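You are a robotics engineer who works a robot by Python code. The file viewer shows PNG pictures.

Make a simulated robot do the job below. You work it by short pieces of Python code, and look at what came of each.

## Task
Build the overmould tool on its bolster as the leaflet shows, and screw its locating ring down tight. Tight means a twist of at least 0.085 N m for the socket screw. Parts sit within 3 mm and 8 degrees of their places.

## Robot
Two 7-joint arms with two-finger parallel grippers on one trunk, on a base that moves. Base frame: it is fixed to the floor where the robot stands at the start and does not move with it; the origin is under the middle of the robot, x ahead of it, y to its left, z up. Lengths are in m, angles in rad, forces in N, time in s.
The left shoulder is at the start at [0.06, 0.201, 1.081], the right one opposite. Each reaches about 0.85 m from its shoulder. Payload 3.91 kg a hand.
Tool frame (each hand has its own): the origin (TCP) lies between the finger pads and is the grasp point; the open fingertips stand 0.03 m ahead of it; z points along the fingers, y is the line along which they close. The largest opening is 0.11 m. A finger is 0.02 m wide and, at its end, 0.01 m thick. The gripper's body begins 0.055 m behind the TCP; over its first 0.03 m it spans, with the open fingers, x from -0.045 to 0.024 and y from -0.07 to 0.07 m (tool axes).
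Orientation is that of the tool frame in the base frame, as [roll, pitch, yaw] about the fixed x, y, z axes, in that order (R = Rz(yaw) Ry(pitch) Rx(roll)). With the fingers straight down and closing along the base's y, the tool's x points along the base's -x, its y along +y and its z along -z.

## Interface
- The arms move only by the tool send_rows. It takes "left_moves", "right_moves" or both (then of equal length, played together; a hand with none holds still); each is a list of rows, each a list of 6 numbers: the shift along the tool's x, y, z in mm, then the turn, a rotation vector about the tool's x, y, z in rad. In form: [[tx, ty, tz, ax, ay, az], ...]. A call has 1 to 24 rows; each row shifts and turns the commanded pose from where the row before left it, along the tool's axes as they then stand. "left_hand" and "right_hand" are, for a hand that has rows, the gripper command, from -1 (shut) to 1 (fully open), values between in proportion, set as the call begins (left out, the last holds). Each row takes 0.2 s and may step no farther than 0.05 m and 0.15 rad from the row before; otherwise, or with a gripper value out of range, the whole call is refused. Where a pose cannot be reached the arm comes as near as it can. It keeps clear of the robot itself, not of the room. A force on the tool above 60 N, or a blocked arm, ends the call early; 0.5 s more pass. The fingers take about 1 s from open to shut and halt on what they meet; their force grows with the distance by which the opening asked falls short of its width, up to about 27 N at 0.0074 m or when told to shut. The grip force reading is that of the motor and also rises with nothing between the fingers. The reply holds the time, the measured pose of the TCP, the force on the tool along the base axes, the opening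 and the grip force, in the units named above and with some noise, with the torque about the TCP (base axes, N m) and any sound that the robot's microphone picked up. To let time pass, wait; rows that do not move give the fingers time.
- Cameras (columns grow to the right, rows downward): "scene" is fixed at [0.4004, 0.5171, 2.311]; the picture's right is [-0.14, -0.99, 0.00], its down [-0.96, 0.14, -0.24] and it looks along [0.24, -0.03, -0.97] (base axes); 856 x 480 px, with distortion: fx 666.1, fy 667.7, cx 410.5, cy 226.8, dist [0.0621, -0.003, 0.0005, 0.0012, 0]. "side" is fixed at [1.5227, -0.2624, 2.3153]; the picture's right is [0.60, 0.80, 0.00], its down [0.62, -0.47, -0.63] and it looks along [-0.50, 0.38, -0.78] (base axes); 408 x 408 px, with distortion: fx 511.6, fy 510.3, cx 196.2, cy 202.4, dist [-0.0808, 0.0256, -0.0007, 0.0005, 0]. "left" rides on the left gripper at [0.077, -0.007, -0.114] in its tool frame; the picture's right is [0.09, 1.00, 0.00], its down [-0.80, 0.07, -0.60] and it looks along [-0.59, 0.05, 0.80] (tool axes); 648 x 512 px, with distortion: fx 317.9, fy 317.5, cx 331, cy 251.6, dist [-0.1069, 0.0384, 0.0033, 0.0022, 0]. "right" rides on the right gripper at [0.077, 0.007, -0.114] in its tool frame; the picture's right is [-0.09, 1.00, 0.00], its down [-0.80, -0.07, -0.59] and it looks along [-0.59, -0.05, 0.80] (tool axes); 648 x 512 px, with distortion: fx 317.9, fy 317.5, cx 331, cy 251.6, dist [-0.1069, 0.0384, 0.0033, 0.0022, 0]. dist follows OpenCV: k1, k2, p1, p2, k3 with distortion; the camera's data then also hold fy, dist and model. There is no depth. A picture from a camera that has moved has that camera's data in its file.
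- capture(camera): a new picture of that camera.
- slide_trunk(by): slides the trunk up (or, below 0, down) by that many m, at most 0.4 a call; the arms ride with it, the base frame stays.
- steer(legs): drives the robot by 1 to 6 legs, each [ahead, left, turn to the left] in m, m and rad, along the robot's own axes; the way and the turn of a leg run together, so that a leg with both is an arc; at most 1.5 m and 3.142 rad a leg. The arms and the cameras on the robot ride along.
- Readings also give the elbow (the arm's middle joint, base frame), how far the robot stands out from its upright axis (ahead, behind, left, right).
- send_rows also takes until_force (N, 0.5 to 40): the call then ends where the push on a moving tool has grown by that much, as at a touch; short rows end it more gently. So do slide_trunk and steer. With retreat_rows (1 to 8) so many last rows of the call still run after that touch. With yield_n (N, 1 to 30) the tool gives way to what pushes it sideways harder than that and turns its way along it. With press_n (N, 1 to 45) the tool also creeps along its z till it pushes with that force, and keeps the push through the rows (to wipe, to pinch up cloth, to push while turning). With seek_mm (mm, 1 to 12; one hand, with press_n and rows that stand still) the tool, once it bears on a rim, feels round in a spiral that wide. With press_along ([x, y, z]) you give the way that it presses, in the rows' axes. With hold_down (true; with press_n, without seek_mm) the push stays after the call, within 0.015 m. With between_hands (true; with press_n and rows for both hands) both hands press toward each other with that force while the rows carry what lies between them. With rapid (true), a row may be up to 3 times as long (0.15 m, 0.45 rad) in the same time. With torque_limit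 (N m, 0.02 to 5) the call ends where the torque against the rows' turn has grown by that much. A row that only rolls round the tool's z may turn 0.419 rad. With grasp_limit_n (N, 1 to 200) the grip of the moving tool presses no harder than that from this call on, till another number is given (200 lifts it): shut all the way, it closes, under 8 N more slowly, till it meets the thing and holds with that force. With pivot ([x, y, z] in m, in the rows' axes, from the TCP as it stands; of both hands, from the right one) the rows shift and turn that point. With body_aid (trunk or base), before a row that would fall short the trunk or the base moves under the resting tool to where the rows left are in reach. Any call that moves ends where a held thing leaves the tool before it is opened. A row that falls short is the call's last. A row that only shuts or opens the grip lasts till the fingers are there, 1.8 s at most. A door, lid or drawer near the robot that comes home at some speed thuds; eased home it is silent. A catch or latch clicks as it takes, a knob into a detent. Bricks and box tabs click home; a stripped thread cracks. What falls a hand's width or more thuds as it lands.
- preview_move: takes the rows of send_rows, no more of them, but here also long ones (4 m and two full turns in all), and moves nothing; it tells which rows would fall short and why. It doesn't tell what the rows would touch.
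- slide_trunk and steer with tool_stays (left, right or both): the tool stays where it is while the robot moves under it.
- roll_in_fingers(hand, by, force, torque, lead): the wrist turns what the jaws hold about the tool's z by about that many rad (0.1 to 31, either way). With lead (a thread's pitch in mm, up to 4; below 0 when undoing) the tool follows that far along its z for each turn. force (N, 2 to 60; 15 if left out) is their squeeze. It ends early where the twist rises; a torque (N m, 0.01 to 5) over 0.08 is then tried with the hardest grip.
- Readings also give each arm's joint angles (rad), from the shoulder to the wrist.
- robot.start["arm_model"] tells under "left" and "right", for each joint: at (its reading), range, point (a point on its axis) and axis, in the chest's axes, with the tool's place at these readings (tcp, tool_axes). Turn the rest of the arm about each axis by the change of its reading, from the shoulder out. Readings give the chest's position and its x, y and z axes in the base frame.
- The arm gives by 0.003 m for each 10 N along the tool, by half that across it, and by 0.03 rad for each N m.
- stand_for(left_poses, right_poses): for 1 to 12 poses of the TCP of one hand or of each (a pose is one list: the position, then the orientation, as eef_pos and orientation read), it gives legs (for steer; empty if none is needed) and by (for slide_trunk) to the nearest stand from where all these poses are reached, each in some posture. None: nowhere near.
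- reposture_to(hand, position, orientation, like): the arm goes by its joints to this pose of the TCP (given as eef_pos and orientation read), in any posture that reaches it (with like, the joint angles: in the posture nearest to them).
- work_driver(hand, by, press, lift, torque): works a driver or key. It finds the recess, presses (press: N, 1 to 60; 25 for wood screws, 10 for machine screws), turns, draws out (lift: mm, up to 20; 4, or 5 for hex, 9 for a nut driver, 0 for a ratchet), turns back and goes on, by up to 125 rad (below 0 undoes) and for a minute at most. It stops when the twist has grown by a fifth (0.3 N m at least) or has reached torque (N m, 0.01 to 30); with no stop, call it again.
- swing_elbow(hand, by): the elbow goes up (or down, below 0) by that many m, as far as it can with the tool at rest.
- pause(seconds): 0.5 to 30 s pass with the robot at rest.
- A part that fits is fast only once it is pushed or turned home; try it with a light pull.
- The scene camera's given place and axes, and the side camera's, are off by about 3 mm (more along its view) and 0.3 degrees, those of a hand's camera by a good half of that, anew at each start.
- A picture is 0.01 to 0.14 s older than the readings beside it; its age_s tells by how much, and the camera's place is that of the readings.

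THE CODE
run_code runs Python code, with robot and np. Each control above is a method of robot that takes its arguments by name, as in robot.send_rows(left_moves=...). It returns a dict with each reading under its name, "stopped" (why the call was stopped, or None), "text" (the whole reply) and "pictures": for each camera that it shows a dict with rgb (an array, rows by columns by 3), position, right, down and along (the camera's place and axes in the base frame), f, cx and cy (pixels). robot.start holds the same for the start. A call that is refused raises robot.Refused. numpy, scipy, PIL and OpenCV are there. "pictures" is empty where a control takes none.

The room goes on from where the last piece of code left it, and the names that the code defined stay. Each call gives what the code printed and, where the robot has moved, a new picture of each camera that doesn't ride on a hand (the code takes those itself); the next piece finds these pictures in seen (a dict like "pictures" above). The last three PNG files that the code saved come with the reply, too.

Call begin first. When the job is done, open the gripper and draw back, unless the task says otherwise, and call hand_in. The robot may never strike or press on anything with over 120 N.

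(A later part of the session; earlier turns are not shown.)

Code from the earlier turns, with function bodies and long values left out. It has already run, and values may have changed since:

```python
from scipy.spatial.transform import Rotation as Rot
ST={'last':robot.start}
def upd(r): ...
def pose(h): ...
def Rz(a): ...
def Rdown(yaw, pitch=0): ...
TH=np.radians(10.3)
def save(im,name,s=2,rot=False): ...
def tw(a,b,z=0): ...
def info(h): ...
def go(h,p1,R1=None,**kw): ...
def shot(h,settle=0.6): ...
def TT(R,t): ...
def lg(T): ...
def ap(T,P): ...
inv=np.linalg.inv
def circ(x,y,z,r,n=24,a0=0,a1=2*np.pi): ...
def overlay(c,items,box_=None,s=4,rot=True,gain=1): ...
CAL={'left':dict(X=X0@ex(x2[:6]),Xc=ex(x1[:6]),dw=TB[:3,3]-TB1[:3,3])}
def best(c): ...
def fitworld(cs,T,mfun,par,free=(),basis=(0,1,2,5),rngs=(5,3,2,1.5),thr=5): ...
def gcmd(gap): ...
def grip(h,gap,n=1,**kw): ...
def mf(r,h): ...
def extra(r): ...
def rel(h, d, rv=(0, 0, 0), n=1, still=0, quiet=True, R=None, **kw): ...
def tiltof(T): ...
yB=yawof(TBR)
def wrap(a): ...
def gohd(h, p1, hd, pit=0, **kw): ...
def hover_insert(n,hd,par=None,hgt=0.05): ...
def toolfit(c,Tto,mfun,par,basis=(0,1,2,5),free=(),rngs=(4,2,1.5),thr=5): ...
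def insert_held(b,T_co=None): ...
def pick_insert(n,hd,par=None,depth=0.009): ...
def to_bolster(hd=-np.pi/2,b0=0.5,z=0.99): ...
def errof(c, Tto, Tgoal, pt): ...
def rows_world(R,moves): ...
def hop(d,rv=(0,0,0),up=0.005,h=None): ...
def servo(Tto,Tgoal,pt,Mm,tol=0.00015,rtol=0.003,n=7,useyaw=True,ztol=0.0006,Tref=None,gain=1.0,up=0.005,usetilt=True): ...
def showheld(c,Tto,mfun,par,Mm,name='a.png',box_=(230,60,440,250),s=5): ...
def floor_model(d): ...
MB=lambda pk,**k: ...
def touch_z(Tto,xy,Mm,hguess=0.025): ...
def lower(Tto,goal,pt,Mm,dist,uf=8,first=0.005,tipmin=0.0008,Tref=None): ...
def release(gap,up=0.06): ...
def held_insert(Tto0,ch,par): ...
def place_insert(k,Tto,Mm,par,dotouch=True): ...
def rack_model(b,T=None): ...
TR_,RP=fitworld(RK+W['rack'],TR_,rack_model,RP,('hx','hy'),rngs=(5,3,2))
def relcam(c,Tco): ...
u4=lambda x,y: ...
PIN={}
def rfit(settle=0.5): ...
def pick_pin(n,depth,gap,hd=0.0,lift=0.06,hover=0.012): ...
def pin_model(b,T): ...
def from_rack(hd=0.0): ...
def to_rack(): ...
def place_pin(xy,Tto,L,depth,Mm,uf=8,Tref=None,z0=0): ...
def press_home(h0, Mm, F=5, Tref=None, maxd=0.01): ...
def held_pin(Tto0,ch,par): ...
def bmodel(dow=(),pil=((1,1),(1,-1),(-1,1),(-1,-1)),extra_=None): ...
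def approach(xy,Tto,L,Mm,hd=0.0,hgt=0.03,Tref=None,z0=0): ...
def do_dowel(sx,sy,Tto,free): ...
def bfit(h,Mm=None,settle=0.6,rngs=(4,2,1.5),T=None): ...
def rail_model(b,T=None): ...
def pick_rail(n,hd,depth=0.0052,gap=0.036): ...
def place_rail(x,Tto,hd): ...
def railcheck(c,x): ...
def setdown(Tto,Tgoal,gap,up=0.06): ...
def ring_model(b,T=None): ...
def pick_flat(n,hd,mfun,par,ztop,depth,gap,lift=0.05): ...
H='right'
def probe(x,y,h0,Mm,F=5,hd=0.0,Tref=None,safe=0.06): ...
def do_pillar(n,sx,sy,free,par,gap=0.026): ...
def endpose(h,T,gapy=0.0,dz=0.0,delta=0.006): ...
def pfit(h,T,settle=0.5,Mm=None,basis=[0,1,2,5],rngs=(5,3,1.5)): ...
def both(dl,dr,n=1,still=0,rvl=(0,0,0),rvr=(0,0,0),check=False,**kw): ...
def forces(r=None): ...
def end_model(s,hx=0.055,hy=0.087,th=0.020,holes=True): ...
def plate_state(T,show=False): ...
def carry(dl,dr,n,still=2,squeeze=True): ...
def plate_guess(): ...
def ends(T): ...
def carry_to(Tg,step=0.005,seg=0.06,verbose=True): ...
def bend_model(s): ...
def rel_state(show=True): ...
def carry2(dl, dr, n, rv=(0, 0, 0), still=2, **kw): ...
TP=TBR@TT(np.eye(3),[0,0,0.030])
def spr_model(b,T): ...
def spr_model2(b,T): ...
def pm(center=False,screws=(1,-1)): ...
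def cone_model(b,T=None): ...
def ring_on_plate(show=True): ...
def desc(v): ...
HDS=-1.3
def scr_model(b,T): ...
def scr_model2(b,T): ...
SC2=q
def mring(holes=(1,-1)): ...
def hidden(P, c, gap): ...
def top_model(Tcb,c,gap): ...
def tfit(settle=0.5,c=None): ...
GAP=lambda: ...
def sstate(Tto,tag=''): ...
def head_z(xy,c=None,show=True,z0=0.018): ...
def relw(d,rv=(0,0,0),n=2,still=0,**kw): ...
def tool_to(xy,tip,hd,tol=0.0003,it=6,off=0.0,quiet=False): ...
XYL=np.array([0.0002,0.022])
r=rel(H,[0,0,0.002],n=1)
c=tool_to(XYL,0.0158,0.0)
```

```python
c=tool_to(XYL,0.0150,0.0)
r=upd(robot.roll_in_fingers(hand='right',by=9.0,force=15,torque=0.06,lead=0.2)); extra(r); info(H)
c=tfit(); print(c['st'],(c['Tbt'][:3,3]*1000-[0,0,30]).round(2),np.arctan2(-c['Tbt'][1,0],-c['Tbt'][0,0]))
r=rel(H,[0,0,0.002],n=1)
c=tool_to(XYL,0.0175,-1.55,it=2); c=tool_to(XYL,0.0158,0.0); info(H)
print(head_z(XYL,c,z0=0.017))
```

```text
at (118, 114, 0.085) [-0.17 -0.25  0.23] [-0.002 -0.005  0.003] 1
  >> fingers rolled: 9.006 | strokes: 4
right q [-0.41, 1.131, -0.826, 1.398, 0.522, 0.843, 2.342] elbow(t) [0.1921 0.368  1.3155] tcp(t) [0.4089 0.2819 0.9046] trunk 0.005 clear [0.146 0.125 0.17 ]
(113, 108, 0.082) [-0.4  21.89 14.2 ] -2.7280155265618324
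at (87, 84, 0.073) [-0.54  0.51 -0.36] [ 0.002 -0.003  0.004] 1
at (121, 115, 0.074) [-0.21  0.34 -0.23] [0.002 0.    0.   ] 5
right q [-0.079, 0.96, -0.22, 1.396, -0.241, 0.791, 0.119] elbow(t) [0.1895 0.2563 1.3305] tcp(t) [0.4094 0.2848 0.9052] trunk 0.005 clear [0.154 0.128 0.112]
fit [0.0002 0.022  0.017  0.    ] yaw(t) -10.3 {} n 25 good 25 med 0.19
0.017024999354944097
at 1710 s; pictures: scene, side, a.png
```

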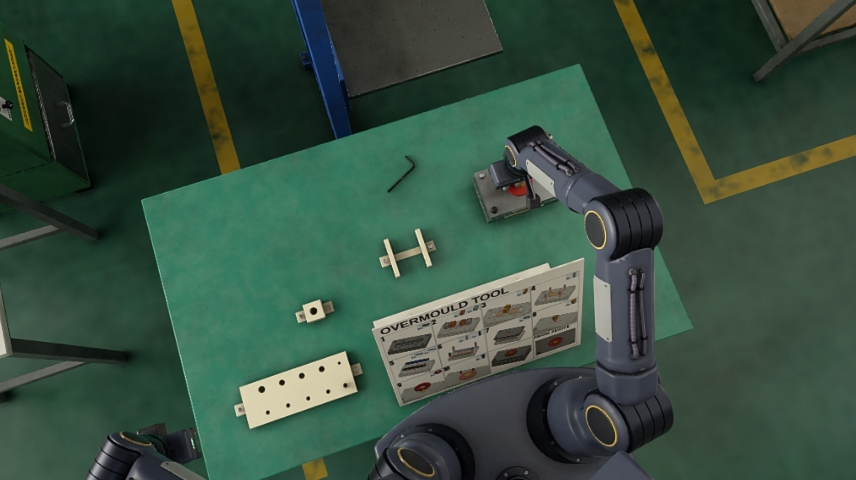

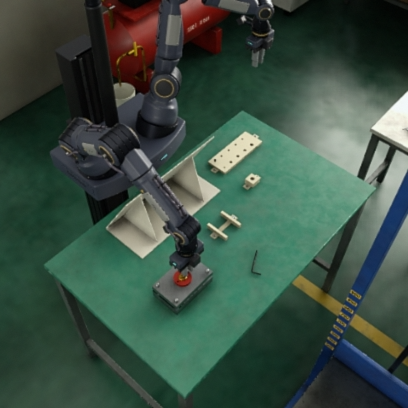

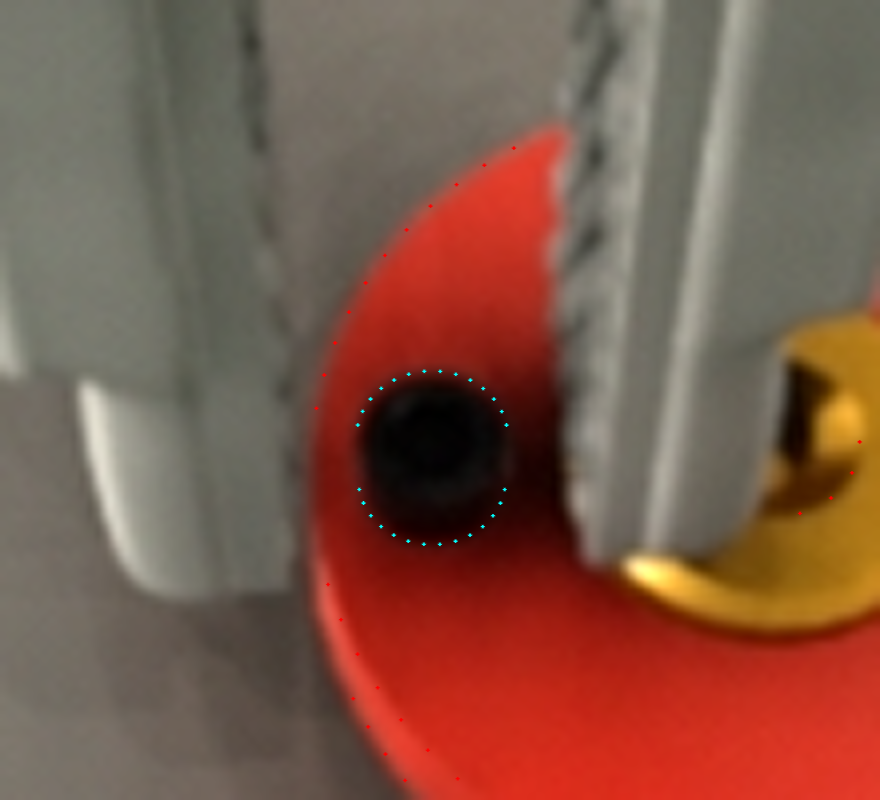

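```python
r=rel(H,[0,0,0.03],n=3); r=gohd(H,ap(TP,[0,0,0.075]),yB-TH,grip=gcmd(0.075))
TRG=ring_on_plate()
r=gohd(H,tw(0.41,0.26,0.98),0,grip=gcmd(0.024))
to_rack()
P=PIN['S1']
r=gohd(H,ap(TR_,[P[0],P[1]+0.05,0.13]),HDS); info(H)
r=gohd(H,ap(TR_,[P[0],P[1],0.09]),HDS); info(H)
```

```text
fit [-0.      0.      0.01   -0.0039] yaw(t) -10.5 {} n 100 good 77 med 0.13
(106, 95, 0.076) ring [-0.03  0.03 10.  ] -0.0039
base [-0.1446  0.7176] hd 0.0062 stop None t 1717.4 trunk [-0.585, 0.005]
base [-0.2521  0.7248] hd 0.0042 stop None t 1721.6 trunk [-0.585, 0.005]
right q [-1.08, 1.038, -0.452, 1.742, 0.222, 0.682, 1.904] elbow(t) [-0.0558  0.7068  1.3899] tcp(t) [0.1092 0.8166 0.9426] trunk 0.005 clear [0.304 0.135 0.114]
right q [-0.963, 1.058, -0.428, 1.873, 0.223, 0.494, 1.796] elbow(t) [-0.0236  0.6918  1.3793] tcp(t) [0.1092 0.7656 0.9005] trunk 0.005 clear [0.29  0.08  0.059]
at 1725 s; pictures: scene, side, a.png
```

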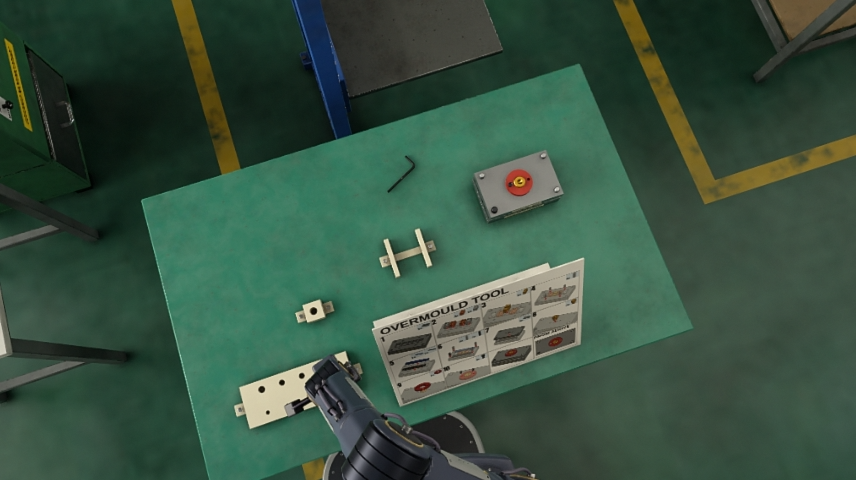

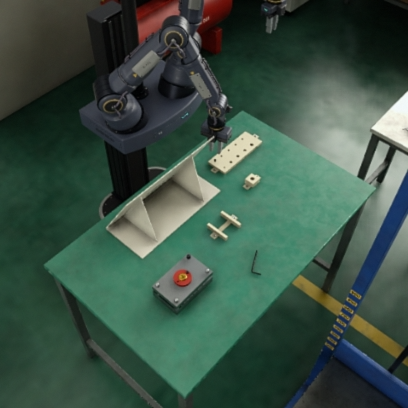

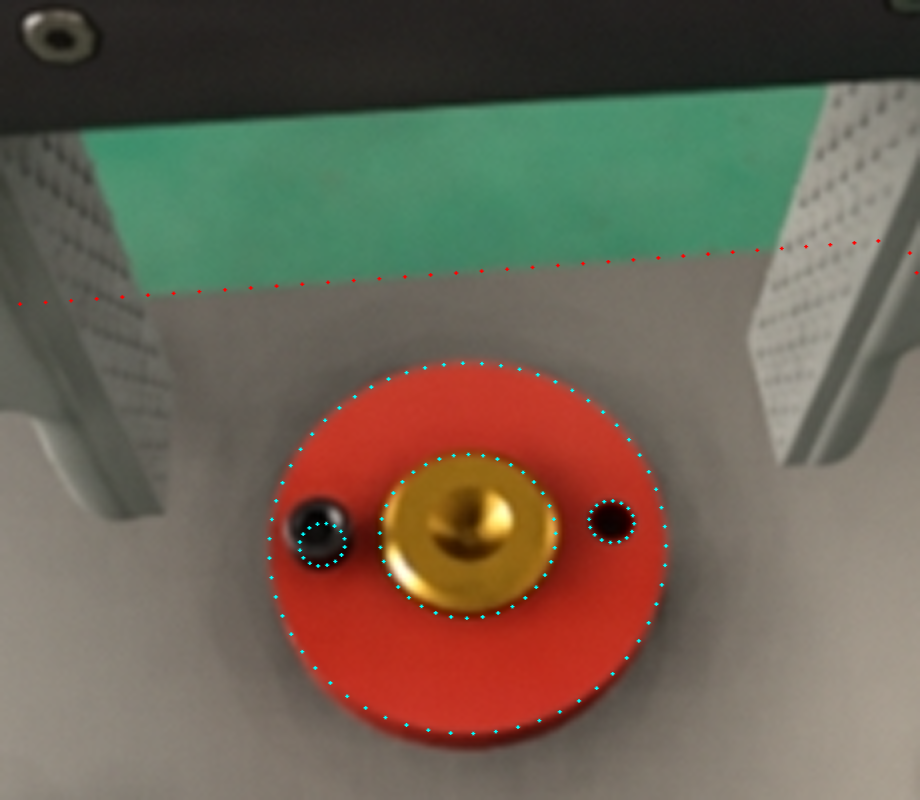

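```python
Tto0,ch,cb=pick_pin('S1',0.0055,0.022,hd=HDS,lift=0.05); info(H)
r=gohd(H,ap(TR_,[0.0,-0.065,0.10]),HDS); ch=best(shot(H,0.6))
Tto,q=toolfit(ch,Tto0,scr_model2,SC2,basis=(0,1),free=('L','rs'),rngs=(3,2,1.5)); print(Tto[:3,3]*1000,q)
t=inv(CAL[H]['X'])@Tto
save(overlay(ch,[(t,scr_model2(q,t)[0])],(310,165,360,220),s=14,gain=1.0),'a.png',1)
```

```text
(47, 47, 0.035) [ 1.74 -1.16 10.67] [-0.0005  0.0038 -1.3017]
(48, 48, 0.043) [ 0.22  0.59 10.63] [-0.0012  0.0033 -1.3016]
(48, 48, 0.039) [ 0.51  0.61 10.78] [-0.0012  0.0033 -1.3017]
(48, 48, 0.047) [-0.82  0.33 11.88] [-0.0012  0.0035 -1.3017]
at [-0.67 -0.42 -0.17]
right t 1737.2 pos [0.426, 0.6577, 0.847] ori [-3.138, 0.001, 2.023] F [-2.0, 0.3, 1.8] T [-0.01, 0.03, 0.03] gap 0.0087 gf 26.9  
F [-0.56 -0.32  2.19] pin top in tool [-0.06  1.05 24.75]
right t 1741.4 pos [0.4253, 0.6573, 0.9107] ori [-3.138, 0.001, 2.025] F [-0.9, -0.1, -0.2] T [0.0, 0.01, 0.03] gap 0.0087 gf 26.7  
right q [-0.988, 1.037, -0.449, 1.873, 0.236, 0.531, 1.787] elbow(t) [-0.0319  0.6946  1.3856] tcp(t) [0.1077 0.7654 0.9106] trunk 0.005 clear [0.295 0.084 0.062]
fit [0.0001 0.0006 0.0248 0.    ] yaw(t) 169.7 {'L': 18.0, 'rs': 2.96} n 34 good 26 med 0.31
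[ 0.0675  0.5639 24.7515] {'r': 4.85, 'ch': 0.5, 'h': 6.2, 'rs': 2.96262406587071, 'L': 17.997375856537335}
at 1743 s; pictures: scene, side, a.png
```

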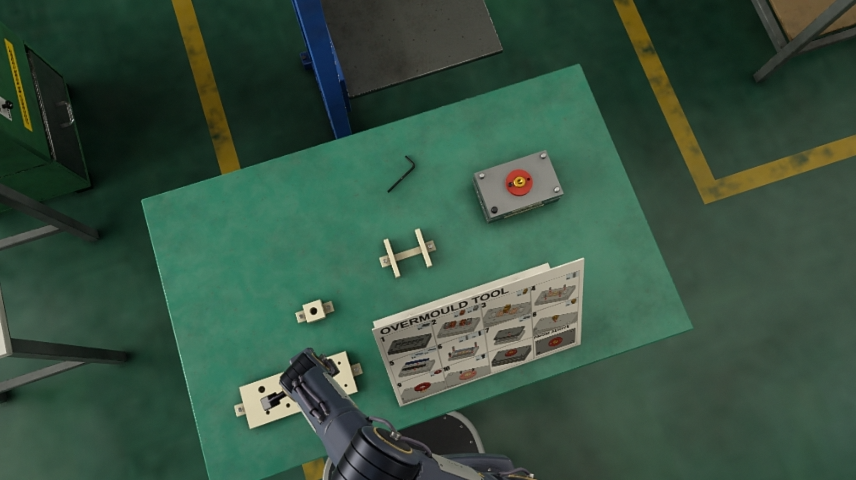

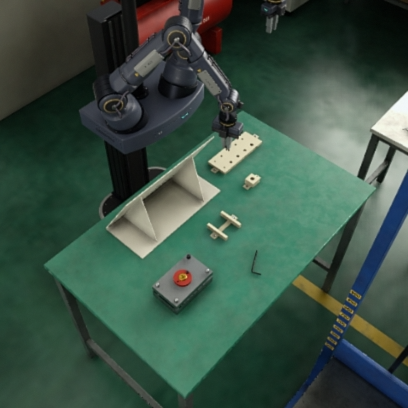

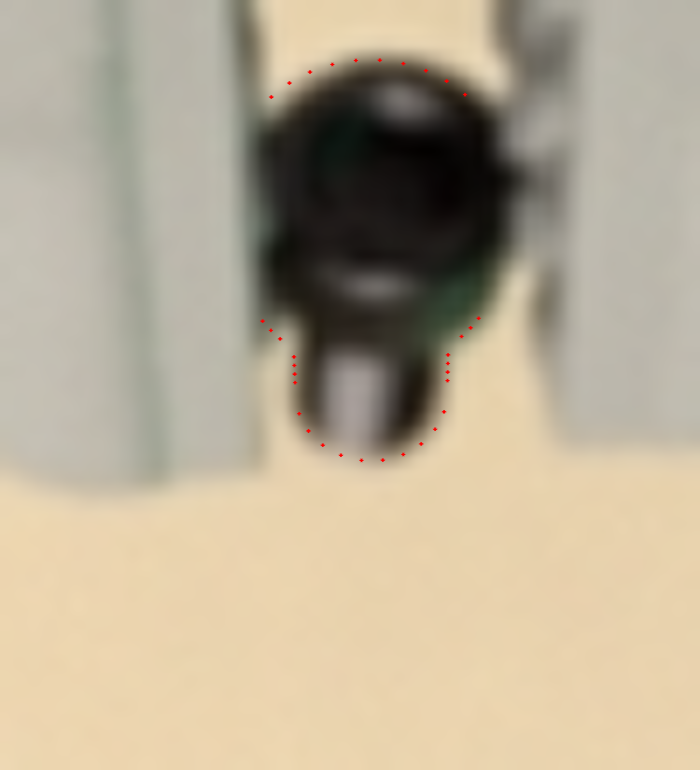

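```python
chs=[ch]+[best(shot(H,0.5)) for i in range(2)]
def tf_multi(cs,Tto,mfun,par,basis,free=()):
    cc=[]
    for c in cs:
        d=dict(c); d['T']=CAL[H]['X']; cc.append(d)
    return fitworld(cc,Tto,mfun,par,free,basis,(2,1.5,1.5))
Tto,q=tf_multi(chs,Tto,scr_model2,SC2,(0,1,3),('L',)); print('top',Tto[:3,3]*1000,'bottom',ap(Tto,[0,0,-0.02])*1000,lg(inv(Tto0)@Tto)[3:])
t=inv(CAL[H]['X'])@Tto
save(overlay(ch,[(t,scr_model2(q,t)[0])],(310,165,360,220),s=14,gain=1.0),'b.png',1)
TtoS=Tto.copy()
from_rack(hd=HDS)
XYR=np.array([-0.0001,-0.022]); L=0.020
R=Rdown(yB+0.0); bot=ap(TtoS,[0,0,-L])
r=go(H,ap(TP,[XYR[0],XYR[1],0.05])-R@bot,R,quiet=True); c=tfit(); print(c['st'],ap(c['Tbt'],bot)*1000)
```

```text
fit [-0.0001 -0.0002  0.0247 -0.0793] yaw(t) 169.7 {'L': 18.12} n 99 good 96 med 0.09
top [-0.051  -0.2085 24.7483] bottom [-0.051   0.8004 44.7229] [0.0505 0.     0.    ]
base [-0.1492  0.7194] hd 0.0062 stop None t 1748.2 trunk [-0.585, 0.005]
base [-0.1494  0.499 ] hd 0.0062 stop None t 1752.2 trunk [-0.585, 0.005]
right q [-0.52, 0.941, -0.555, 1.351, 0.11, 0.986, 1.398] elbow(t) [0.1472 0.3555 1.3745] tcp(t) [0.4099 0.3808 0.9972] trunk 0.005 clear [0.182 0.177 0.125]
(154, 149, 0.087) [ -0.7188 -23.4175  49.6191]
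at 1755 s; pictures: scene, side, b.png
```

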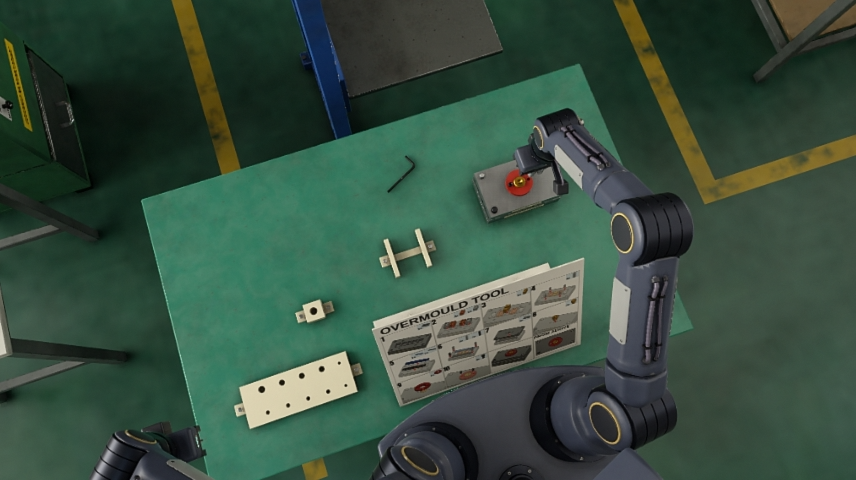

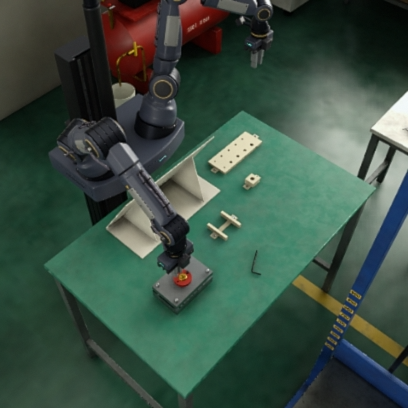

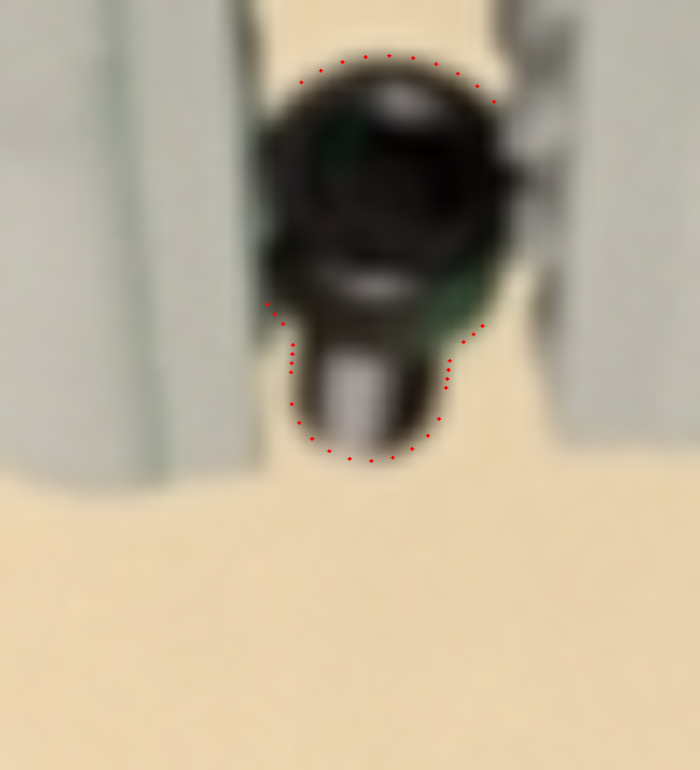

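```python
def servo2(Tto,goal,pt,tol=0.0003,rtol=0.008,n=10,gain=0.6,ztol=0.001,up=0.003):
    for i in range(n):
        c=tfit(); e,er=errof(c,Tto,goal,pt); er[2]=0
        print(i,c['st'],'e mm',(e*1000).round(2),'rot',er.round(4))
        if np.abs(e[:2]).max()<tol and np.abs(er).max()<rtol and abs(e[2])<ztol or i==n-1: break
        if np.abs(e).max()>0.03: raise Exception('big error')
        rv=-er*(np.abs(er)>rtol/2); lever=ap(c['Tbt']@Tto,pt)-c['Tbt'][:3,3]
        hop(TP[:3,:3]@((-e-np.cross(rv,lever))*(1 if i==0 else gain)),TP[:3,:3]@rv,up=up)
    return c,e
R=Rz(yB+np.pi/2)@TtoS[:3,:3].T
print(R.round(3))
r=go(H,ap(TP,[XYR[0],XYR[1],0.04])-R@bot,R,quiet=True); info(H)
c=tfit(); e=ap(c['Tbt'],bot)-np.r_[XYR,0.018]; print(c['st'],e*1000); rel(H,TP[:3,:3]@-e,n=4)
goal=TT(Rz(np.pi/2),[XYR[0],XYR[1],0.010+L+0.0015]); pt=np.array([0,0,-L])
c,e=servo2(TtoS,goal,pt)
t=inv(CAL[H]['X'])@TtoS
save(overlay(c,[(c['Tcb'],c['M'][0]),(t,scr_model2(SC2,t)[0]),(c['Tcb'],circ(0,-0.022,0.010,0.00344,12)[0])],(270,130,400,270),s=7,gain=1.2),'a.png',1)
```

```text
[[ 0.182 -0.982  0.05 ]
 [-0.983 -0.182  0.009]
 [ 0.    -0.05  -0.999]]
right q [0.162, 0.82, 0.096, 1.456, -0.562, 0.859, -1.309] elbow(t) [0.1533 0.1788 1.3438] tcp(t) [0.4061 0.2389 0.9464] trunk 0.005 clear [0.169 0.139 0.125]
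(120, 116, 0.072) [-0.8282 -0.7267 23.9778]
0 (115, 111, 0.081) e mm [-0.3  -0.53  6.17] rot [-0.004  -0.0027  0.    ]
1 (108, 104, 0.084) e mm [-0.5   0.13 -0.24] rot [-0.0038 -0.0022  0.    ]
2 (107, 104, 0.074) e mm [-0.27  0.1   0.09] rot [-0.0038 -0.0022  0.    ]
at 1765 s; pictures: scene, side, a.png
```

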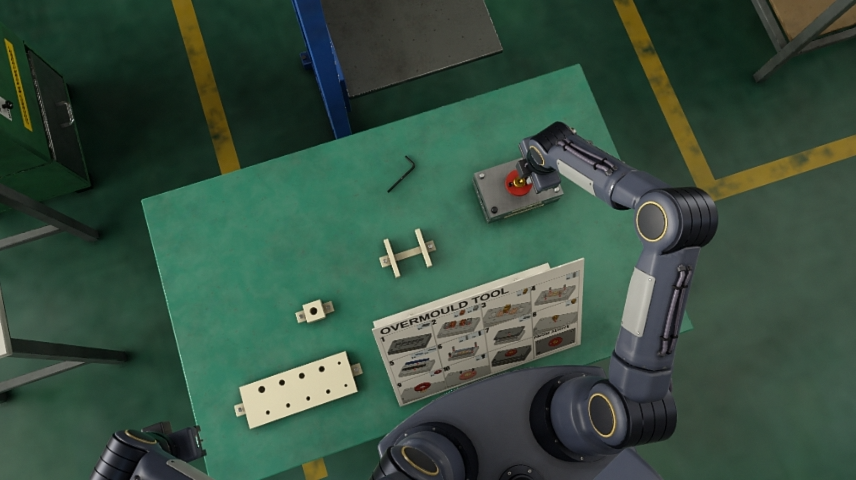

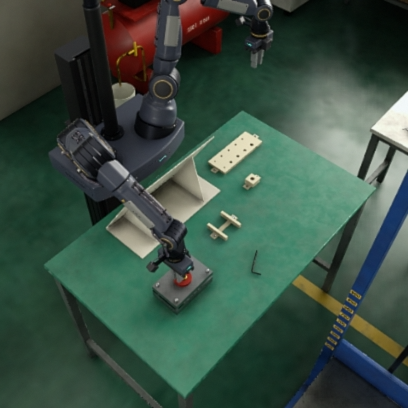

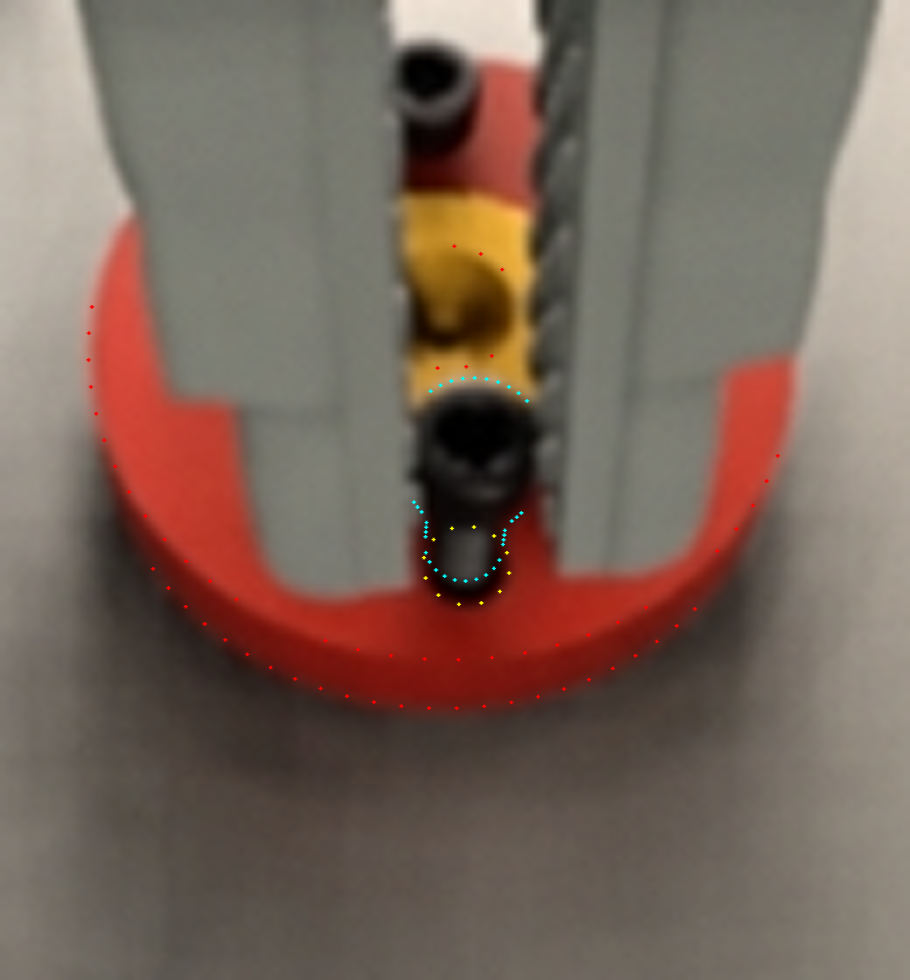

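```python
r=rel(H,TP[:3,:3]@[0.0002,0,-0.005],n=10,until_force=3,yield_n=1.5); c,top=sstate(TtoS)
for k in range(3):
    if r['stopped']: break
    d=np.r_[(XYR-top[:2])*0.6,-min(0.003,top[2]-0.0185)]
    r=rel(H,TP[:3,:3]@d,n=7,until_force=2.5); c,top=sstate(TtoS)
t=inv(CAL[H]['X'])@TtoS
save(overlay(c,[(c['Tcb'],c['M'][0]),(t,scr_model2(SC2,t)[0])],(280,130,390,250),s=8,gain=1.2),'a.png',1)
```

```text
(97, 91, 0.118) screw top [  0.13 -21.89  26.73] tip z 21.43 F [0.1  0.34 0.25] Tz -0.01
 (95, 88, 0.073) screw top [ -0.01 -21.4   23.75] tip z 18.45 F [0.34 0.36 0.29] Tz 0.02
  >> stopped in row 7 (right hand): the force on the tool changed by as much as was asked; the commanded pose now lies on the row's line, as far along as the tool got
 (91, 83, 0.081) screw top [  0.01 -21.77  21.32] tip z 16.02 F [-0.05 -2.06  0.24] Tz -0.01
at 1773 s; pictures: scene, side, a.png
```

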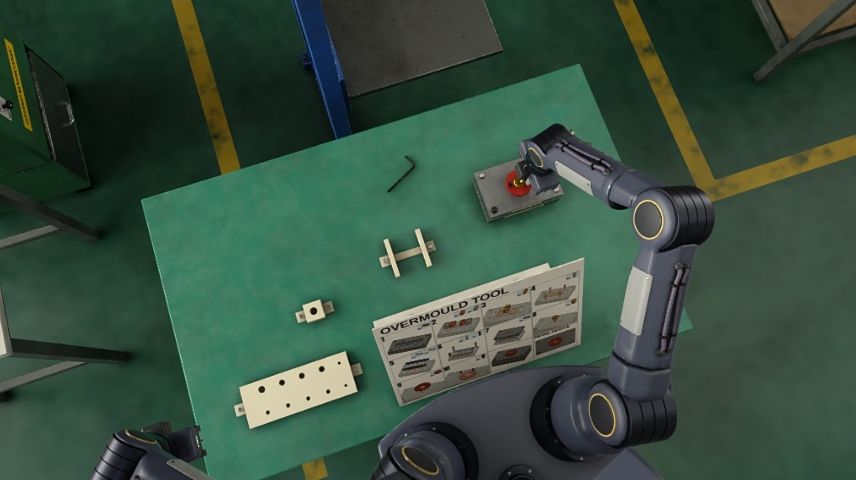

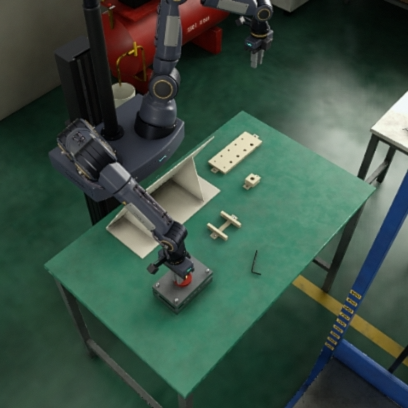

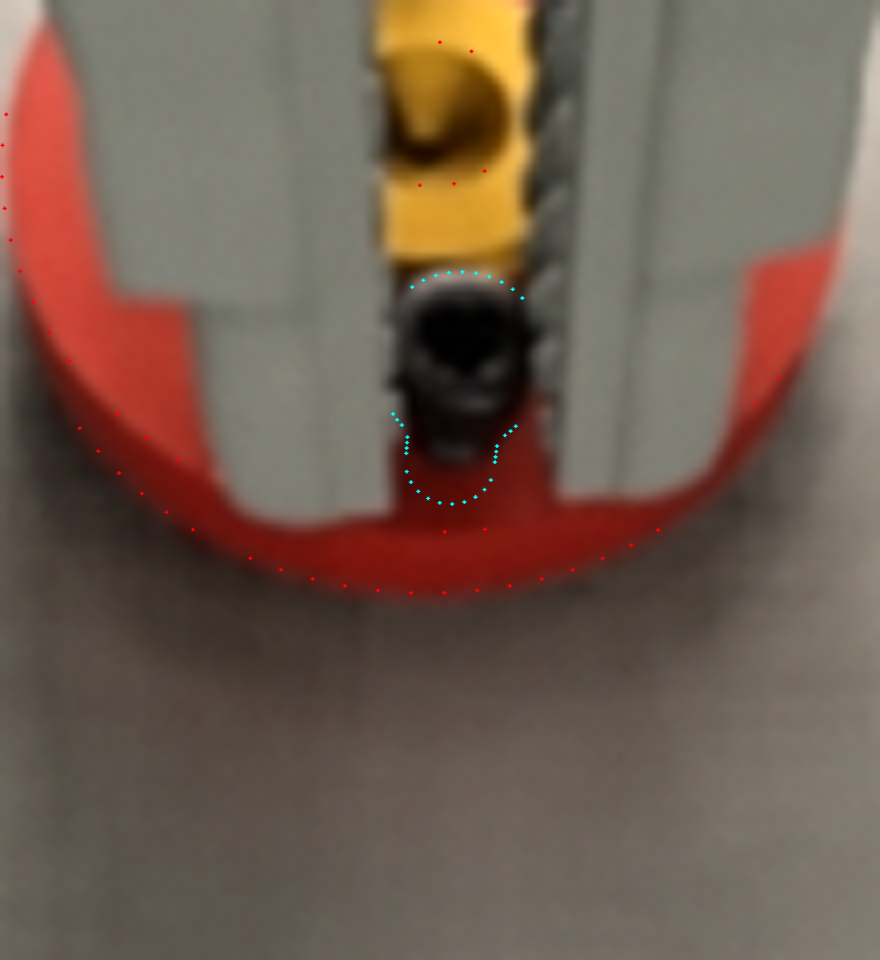

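```python
r=rel(H,TP[:3,:3]@[0,-0.0004,-0.002],n=5,still=3); c,top=sstate(TtoS,'pressed')
if mf(ST['last'],H)[2]<1.5:
    r=rel(H,TP[:3,:3]@[0,0,-0.001],n=4,still=3); c,top=sstate(TtoS,'pressed')
ax=-TtoS[:3,2]; pv=ap(TtoS,[0,0,-0.01])
r=upd(robot.send_rows(right_moves=[[0,0,0.02]+(ax*0.1).tolist()]*7+[[0]*6]*3,pivot=[float(v) for v in pv],torque_limit=0.1)); extra(r); c,top=sstate(TtoS,'turned'); info(H)
t=inv(CAL[H]['X'])@TtoS
save(overlay(c,[(c['Tcb'],c['M'][0]),(t,scr_model2(SC2,t)[0])],(250,100,420,270),s=6,gain=1.2),'a.png',1)
```

```text
pressed (90, 84, 0.079) screw top [ -0.04 -21.98  20.24] tip z 14.94 F [-1.02 -3.71  2.35] Tz 0.0
turned (88, 84, 0.135) screw top [  0.19 -21.82  19.95] tip z 14.66 F [-2.99 -3.79  1.99] Tz 0.0
right q [0.049, 0.922, -0.101, 1.424, -0.438, 0.768, -0.675] elbow(t) [0.1808 0.2116 1.3293] tcp(t) [0.4099 0.2408 0.905 ] trunk 0.005 clear [0.154 0.123 0.139]
at 1778 s; pictures: scene, side, a.png
```

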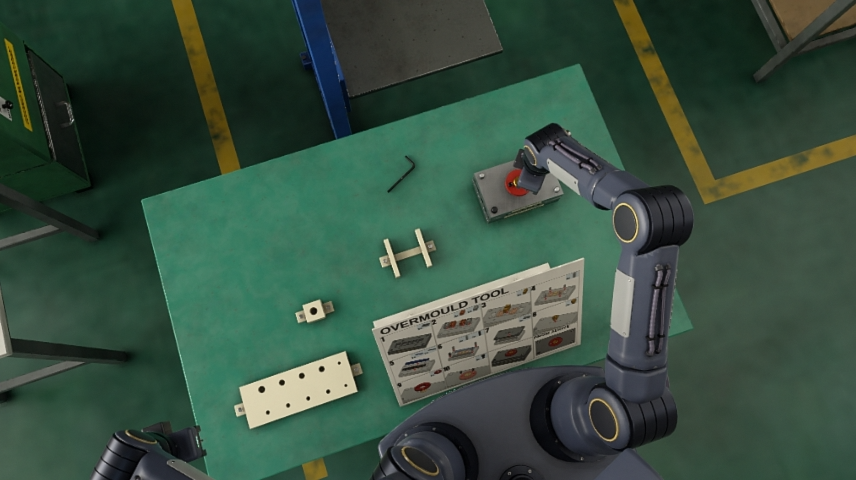

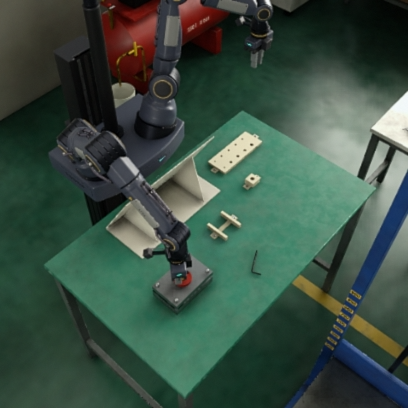

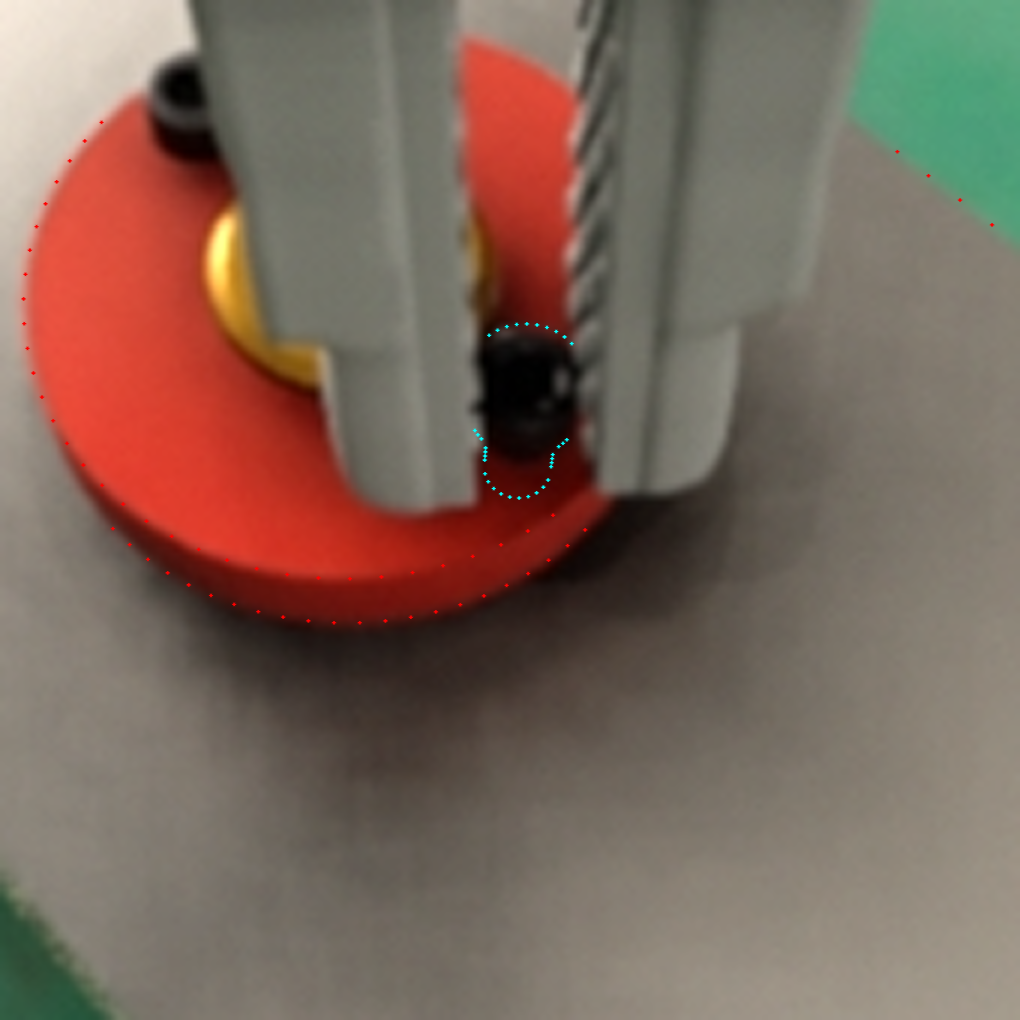

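```python
r=rel(H,TP[:3,:3]@[-0.0003,-0.0004,0.0007],n=2)
r=grip(H,0.014); r=rel(H,[0,0,0.003],n=2); r=grip(H,0.019)
c=tool_to(XYR,0.0175,0.0,it=2); c=tool_to(XYR,0.0158,0.0); info(H)
z0=head_z(XYR,c,z0=0.0195)
r=upd(robot.roll_in_fingers(hand='right',by=6.28,force=15,torque=0.06,lead=0.8)); extra(r); info(H)
r=rel(H,[0,0,0.002],n=1)
c=tool_to(XYR,0.0175,-1.55,it=2); c=tool_to(XYR,0.0158,0.0); info(H)
print(z0,head_z(XYR,c,z0=0.0185))
```

```text
right t 1779.8 pos [0.8166, 0.195, 0.9048] ori [-3.091, -0.001, -2.082] F [0.4, 1.1, 1.7] T [0.07, -0.01, -0.08] gap 0.0137 gf 0.0  
right t 1781.8 pos [0.8161, 0.1953, 0.9075] ori [-3.083, -0.001, -2.083] F [0.0, 0.1, -0.3] T [-0.01, -0.01, 0.01] gap 0.0187 gf 0.1  
at (127, 117, 0.099) [-0.22  0.44  0.07] [-0.001  0.002  0.005] 1
at (131, 119, 0.093) [ 0.15  0.11 -0.28] [-0.002 -0.    -0.005] 3
right q [-0.031, 0.944, -0.264, 1.384, -0.187, 0.794, 0.0] elbow(t) [0.1873 0.2377 1.3295] tcp(t) [0.4101 0.2398 0.9061] trunk 0.005 clear [0.153 0.128 0.113]
fit [-0.0001 -0.022   0.02    0.    ] yaw(t) -10.3 {} n 20 good 14 med 0.12
  >> fingers rolled: 6.283 | strokes: 3
right q [-0.386, 1.162, -0.937, 1.377, 0.637, 0.897, 2.616] elbow(t) [0.1996 0.357  1.3058] tcp(t) [0.4102 0.2396 0.9059] trunk 0.005 clear [0.138 0.125 0.173]
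at (153, 138, 0.085) [ 0.16 -0.05  0.2 ] [0.    0.001 0.001] 1
at (125, 115, 0.083) [0.   0.12 0.57] [ 0.    -0.005  0.003] 5
right q [-0.017, 0.942, -0.237, 1.381, -0.216, 0.806, 0.028] elbow(t) [0.1843 0.2295 1.3276] tcp(t) [0.4105 0.2392 0.9068] trunk 0.005 clear [0.153 0.128 0.113]
fit [-0.0001 -0.022   0.019   0.    ] yaw(t) -10.3 {} n 20 good 20 med 0.15
0.02001130549577267 0.019016985422738858
at 1820 s; pictures: scene, side, a.png
```

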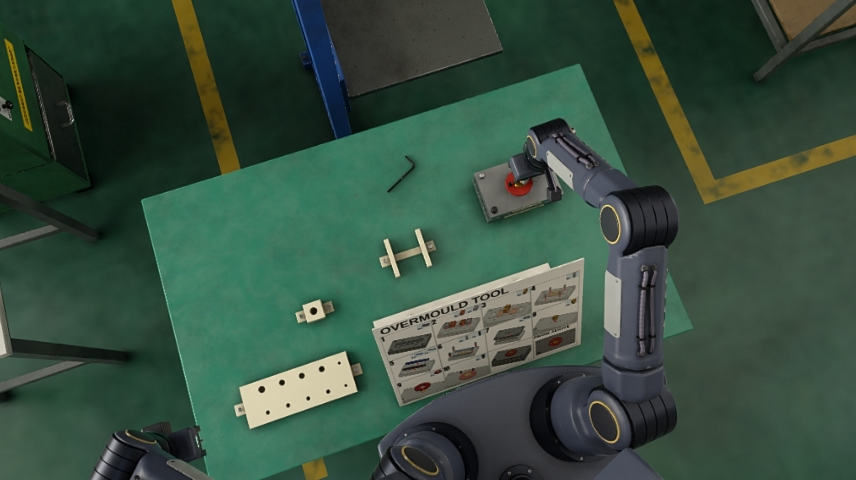

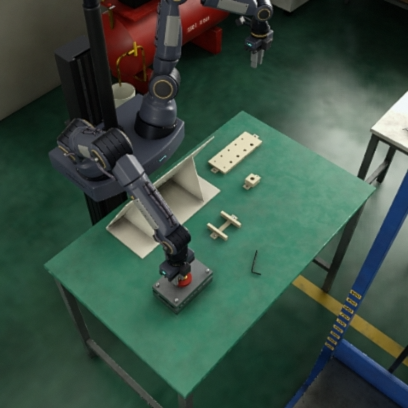

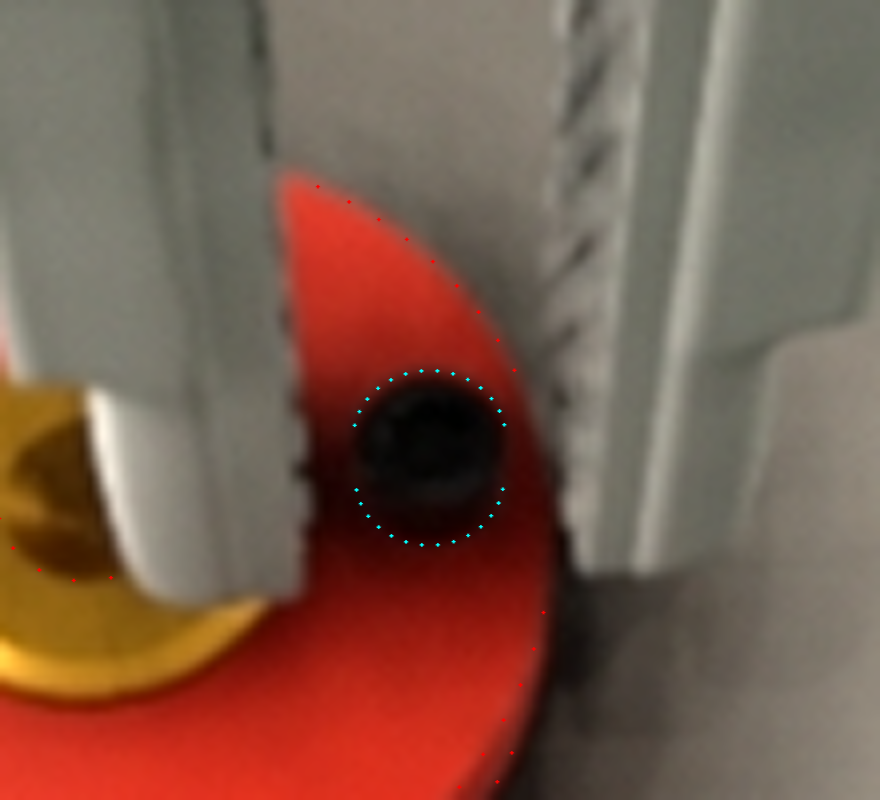

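```python
c=tool_to(XYR,0.0149,0.0)
r=upd(robot.roll_in_fingers(hand='right',by=11.0,force=15,torque=0.06,lead=0.1)); extra(r); info(H)
c=tfit(); print(c['st'],(c['Tbt'][:3,3]*1000-[0,0,30]).round(2),np.arctan2(-c['Tbt'][1,0],-c['Tbt'][0,0]))
r=rel(H,[0,0,0.002],n=1)
c=tool_to(XYR,0.0175,-1.55,it=2); c=tool_to(XYR,0.0158,0.0); info(H)
print(head_z(XYR,c,z0=0.017))
```

```text
at (126, 114, 0.096) [-0.66 -0.16 -0.51] [-0.004  0.001  0.002] 5
  >> fingers rolled: 10.996 | strokes: 5
right q [-0.216, 1.023, -0.586, 1.374, 0.194, 0.81, 1.342] elbow(t) [0.1913 0.2909 1.3287] tcp(t) [0.4096 0.2395 0.9035] trunk 0.005 clear [0.149 0.13  0.148]
(152, 140, 0.074) [ -0.   -22.03  14.46] -1.58469900735094
at (150, 139, 0.082) [-0.44 -0.15  0.41] [0.001 0.001 0.004] 1
at (127, 114, 0.088) [ 0.02 -0.13 -0.1 ] [ 0.002 -0.003 -0.001] 3
right q [-0.009, 0.941, -0.222, 1.384, -0.239, 0.801, 0.04] elbow(t) [0.1854 0.2286 1.3314] tcp(t) [0.4108 0.2392 0.9067] trunk 0.005 clear [0.153 0.128 0.113]
fit [-0.0001 -0.022   0.0174  0.    ] yaw(t) -10.3 {} n 20 good 17 med 0.22
0.01743012430347782
at 1872 s; pictures: scene, side, a.png
```

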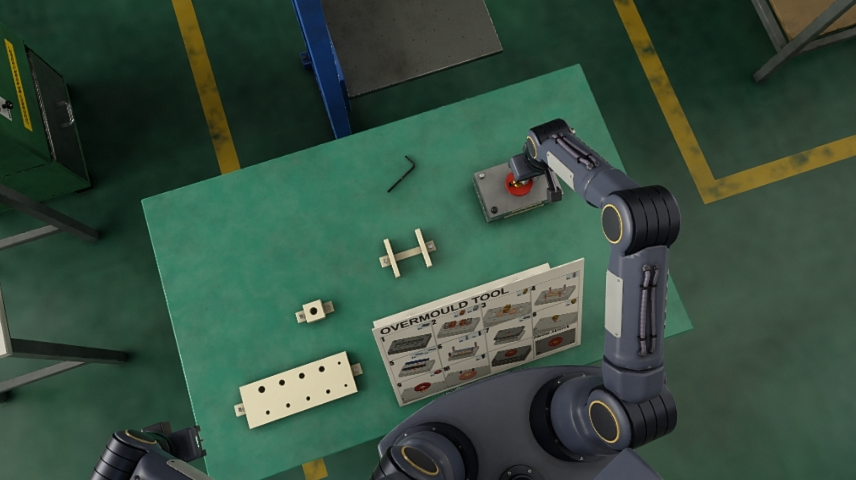

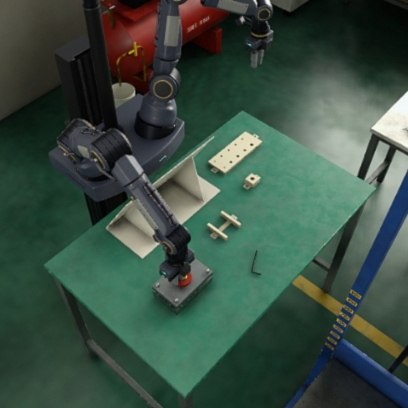

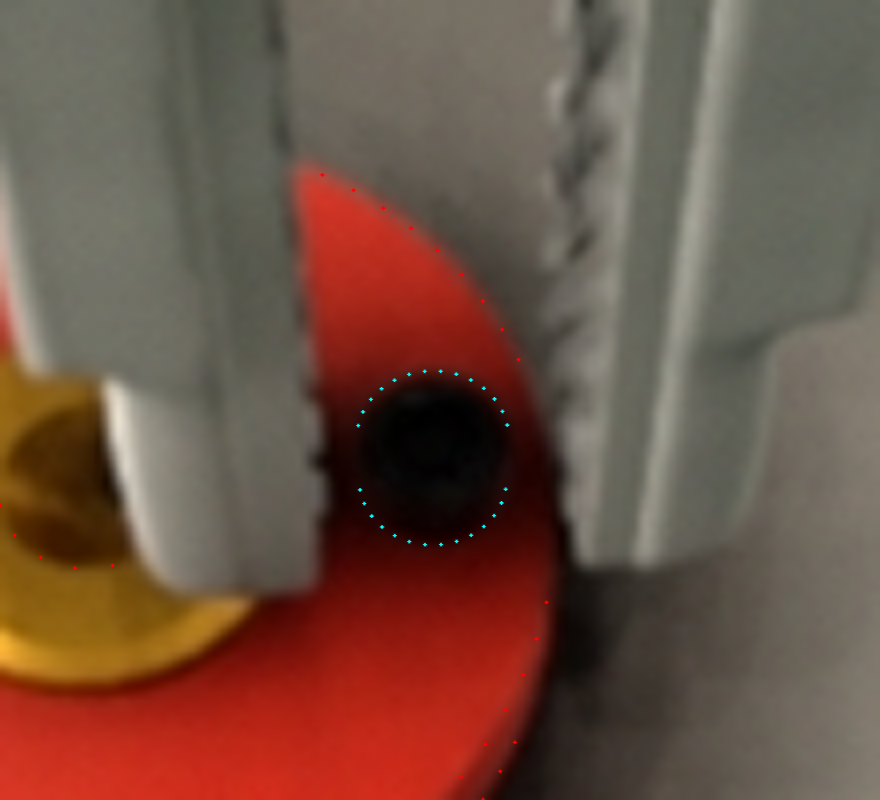

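```python
OFF=0.0055
def twist(n=6):
    v=[];F=[]
    for i in range(n):
        r=upd(robot.pause(seconds=0.5)); R=pose(H)[1]; f=mf(r,H); t=np.array(r[H+'_ft_torque'])
        lev=-(R@np.array([-OFF,0,0.0275]))   # from screw head to TCP
        v.append((t+np.cross(lev,f))[2]); F.append(f)
    return np.mean(v),np.std(v)/np.sqrt(n),(TP[:3,:3].T@np.mean(F,0)).round(1)
def hdg(c): return np.arctan2(-c['Tbt'][1,0],-c['Tbt'][0,0])
def spin(ang,step=0.1,still=0,**kw):
    n=max(1,int(np.ceil(abs(ang)/step-1e-6)))
    r=upd(robot.send_rows(right_moves=[[0,0,0,0,0,ang/n]]*n+[[0]*6]*still,pivot=[-OFF,0,0.0275],**kw)); return r
def stroke(xy,h0,half=0.52,tl=0.06,tip=0.0116,step=0.1):
    c=tool_to(xy,tip,h0+half,off=OFF,tol=0.0005,it=4,quiet=True)
    r=upd(robot.send_rows(right_moves=[[0]*6],right_hand=-1)); g=r[H+'_finger_gap']
    r=spin(2*half,step,torque_limit=tl); st=r['stopped']; extra(r)
    tw_=twist(3); c2=tfit(0)
    print('turned',round(hdg(c)-hdg(c2),3),'gap',g,'twist',round(tw_[0],3),'F',tw_[2],'tip',round(c2['Tbt'][2,3]*1000-30,2),'stop',st)
    return st,c2
def back(xy,h0,half=0.52,c=None):
    r=upd(robot.send_rows(right_moves=[[0]*6],right_hand=gcmd(0.016)))
    c=tfit(0); r=spin(hdg(c)-(h0+half),0.14)
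h0=np.pi/2
r=rel(H,[0,0,0.005],n=2)
c=tool_to(XYR,0.020,h0,off=OFF,it=2); c=tool_to(XYR,0.0165,h0,off=OFF,tol=0.0005)
r=rel(H,[0,0,-0.0045],n=9,until_force=3); print(r['stopped']); c=tfit(); print(c['Tbt'][:3,3]*1000-[0,0,30])
r=spin(-0.52,0.07,torque_limit=0.08); extra(r); c=tfit(); print(c['st'],c['Tbt'][:3,3]*1000-[0,0,30],hdg(c)-h0,twist(6)); info(H)
save(overlay(c,[(c['Tcb'],c['M'][0])],(250,100,420,270),s=6,gain=1.2),'a.png',1)
```

```text
at (74, 70, 0.076) [ 0.54 -0.71 -0.91] [-0.003  0.001  0.006] 1
at (73, 70, 0.07) [-0.04  0.39  0.11] [ 0.009  0.003 -0.002] 2
None
[ -0.6519 -27.405   12.1453]
(84, 79, 0.076) [  1.7806 -26.7668  11.4051] 0.5260418320901419 (np.float64(0.0012249270894516204), np.float64(0.0029152971027032785), array([-0.1, -0. , -0.1]))
right q [0.271, 0.951, 0.223, 1.374, -0.703, 0.906, -1.777] elbow(t) [0.1765 0.1583 1.2986] tcp(t) [0.4101 0.2356 0.9014] trunk 0.005 clear [0.144 0.12  0.162]
at 1888 s; pictures: scene, side, a.png
```

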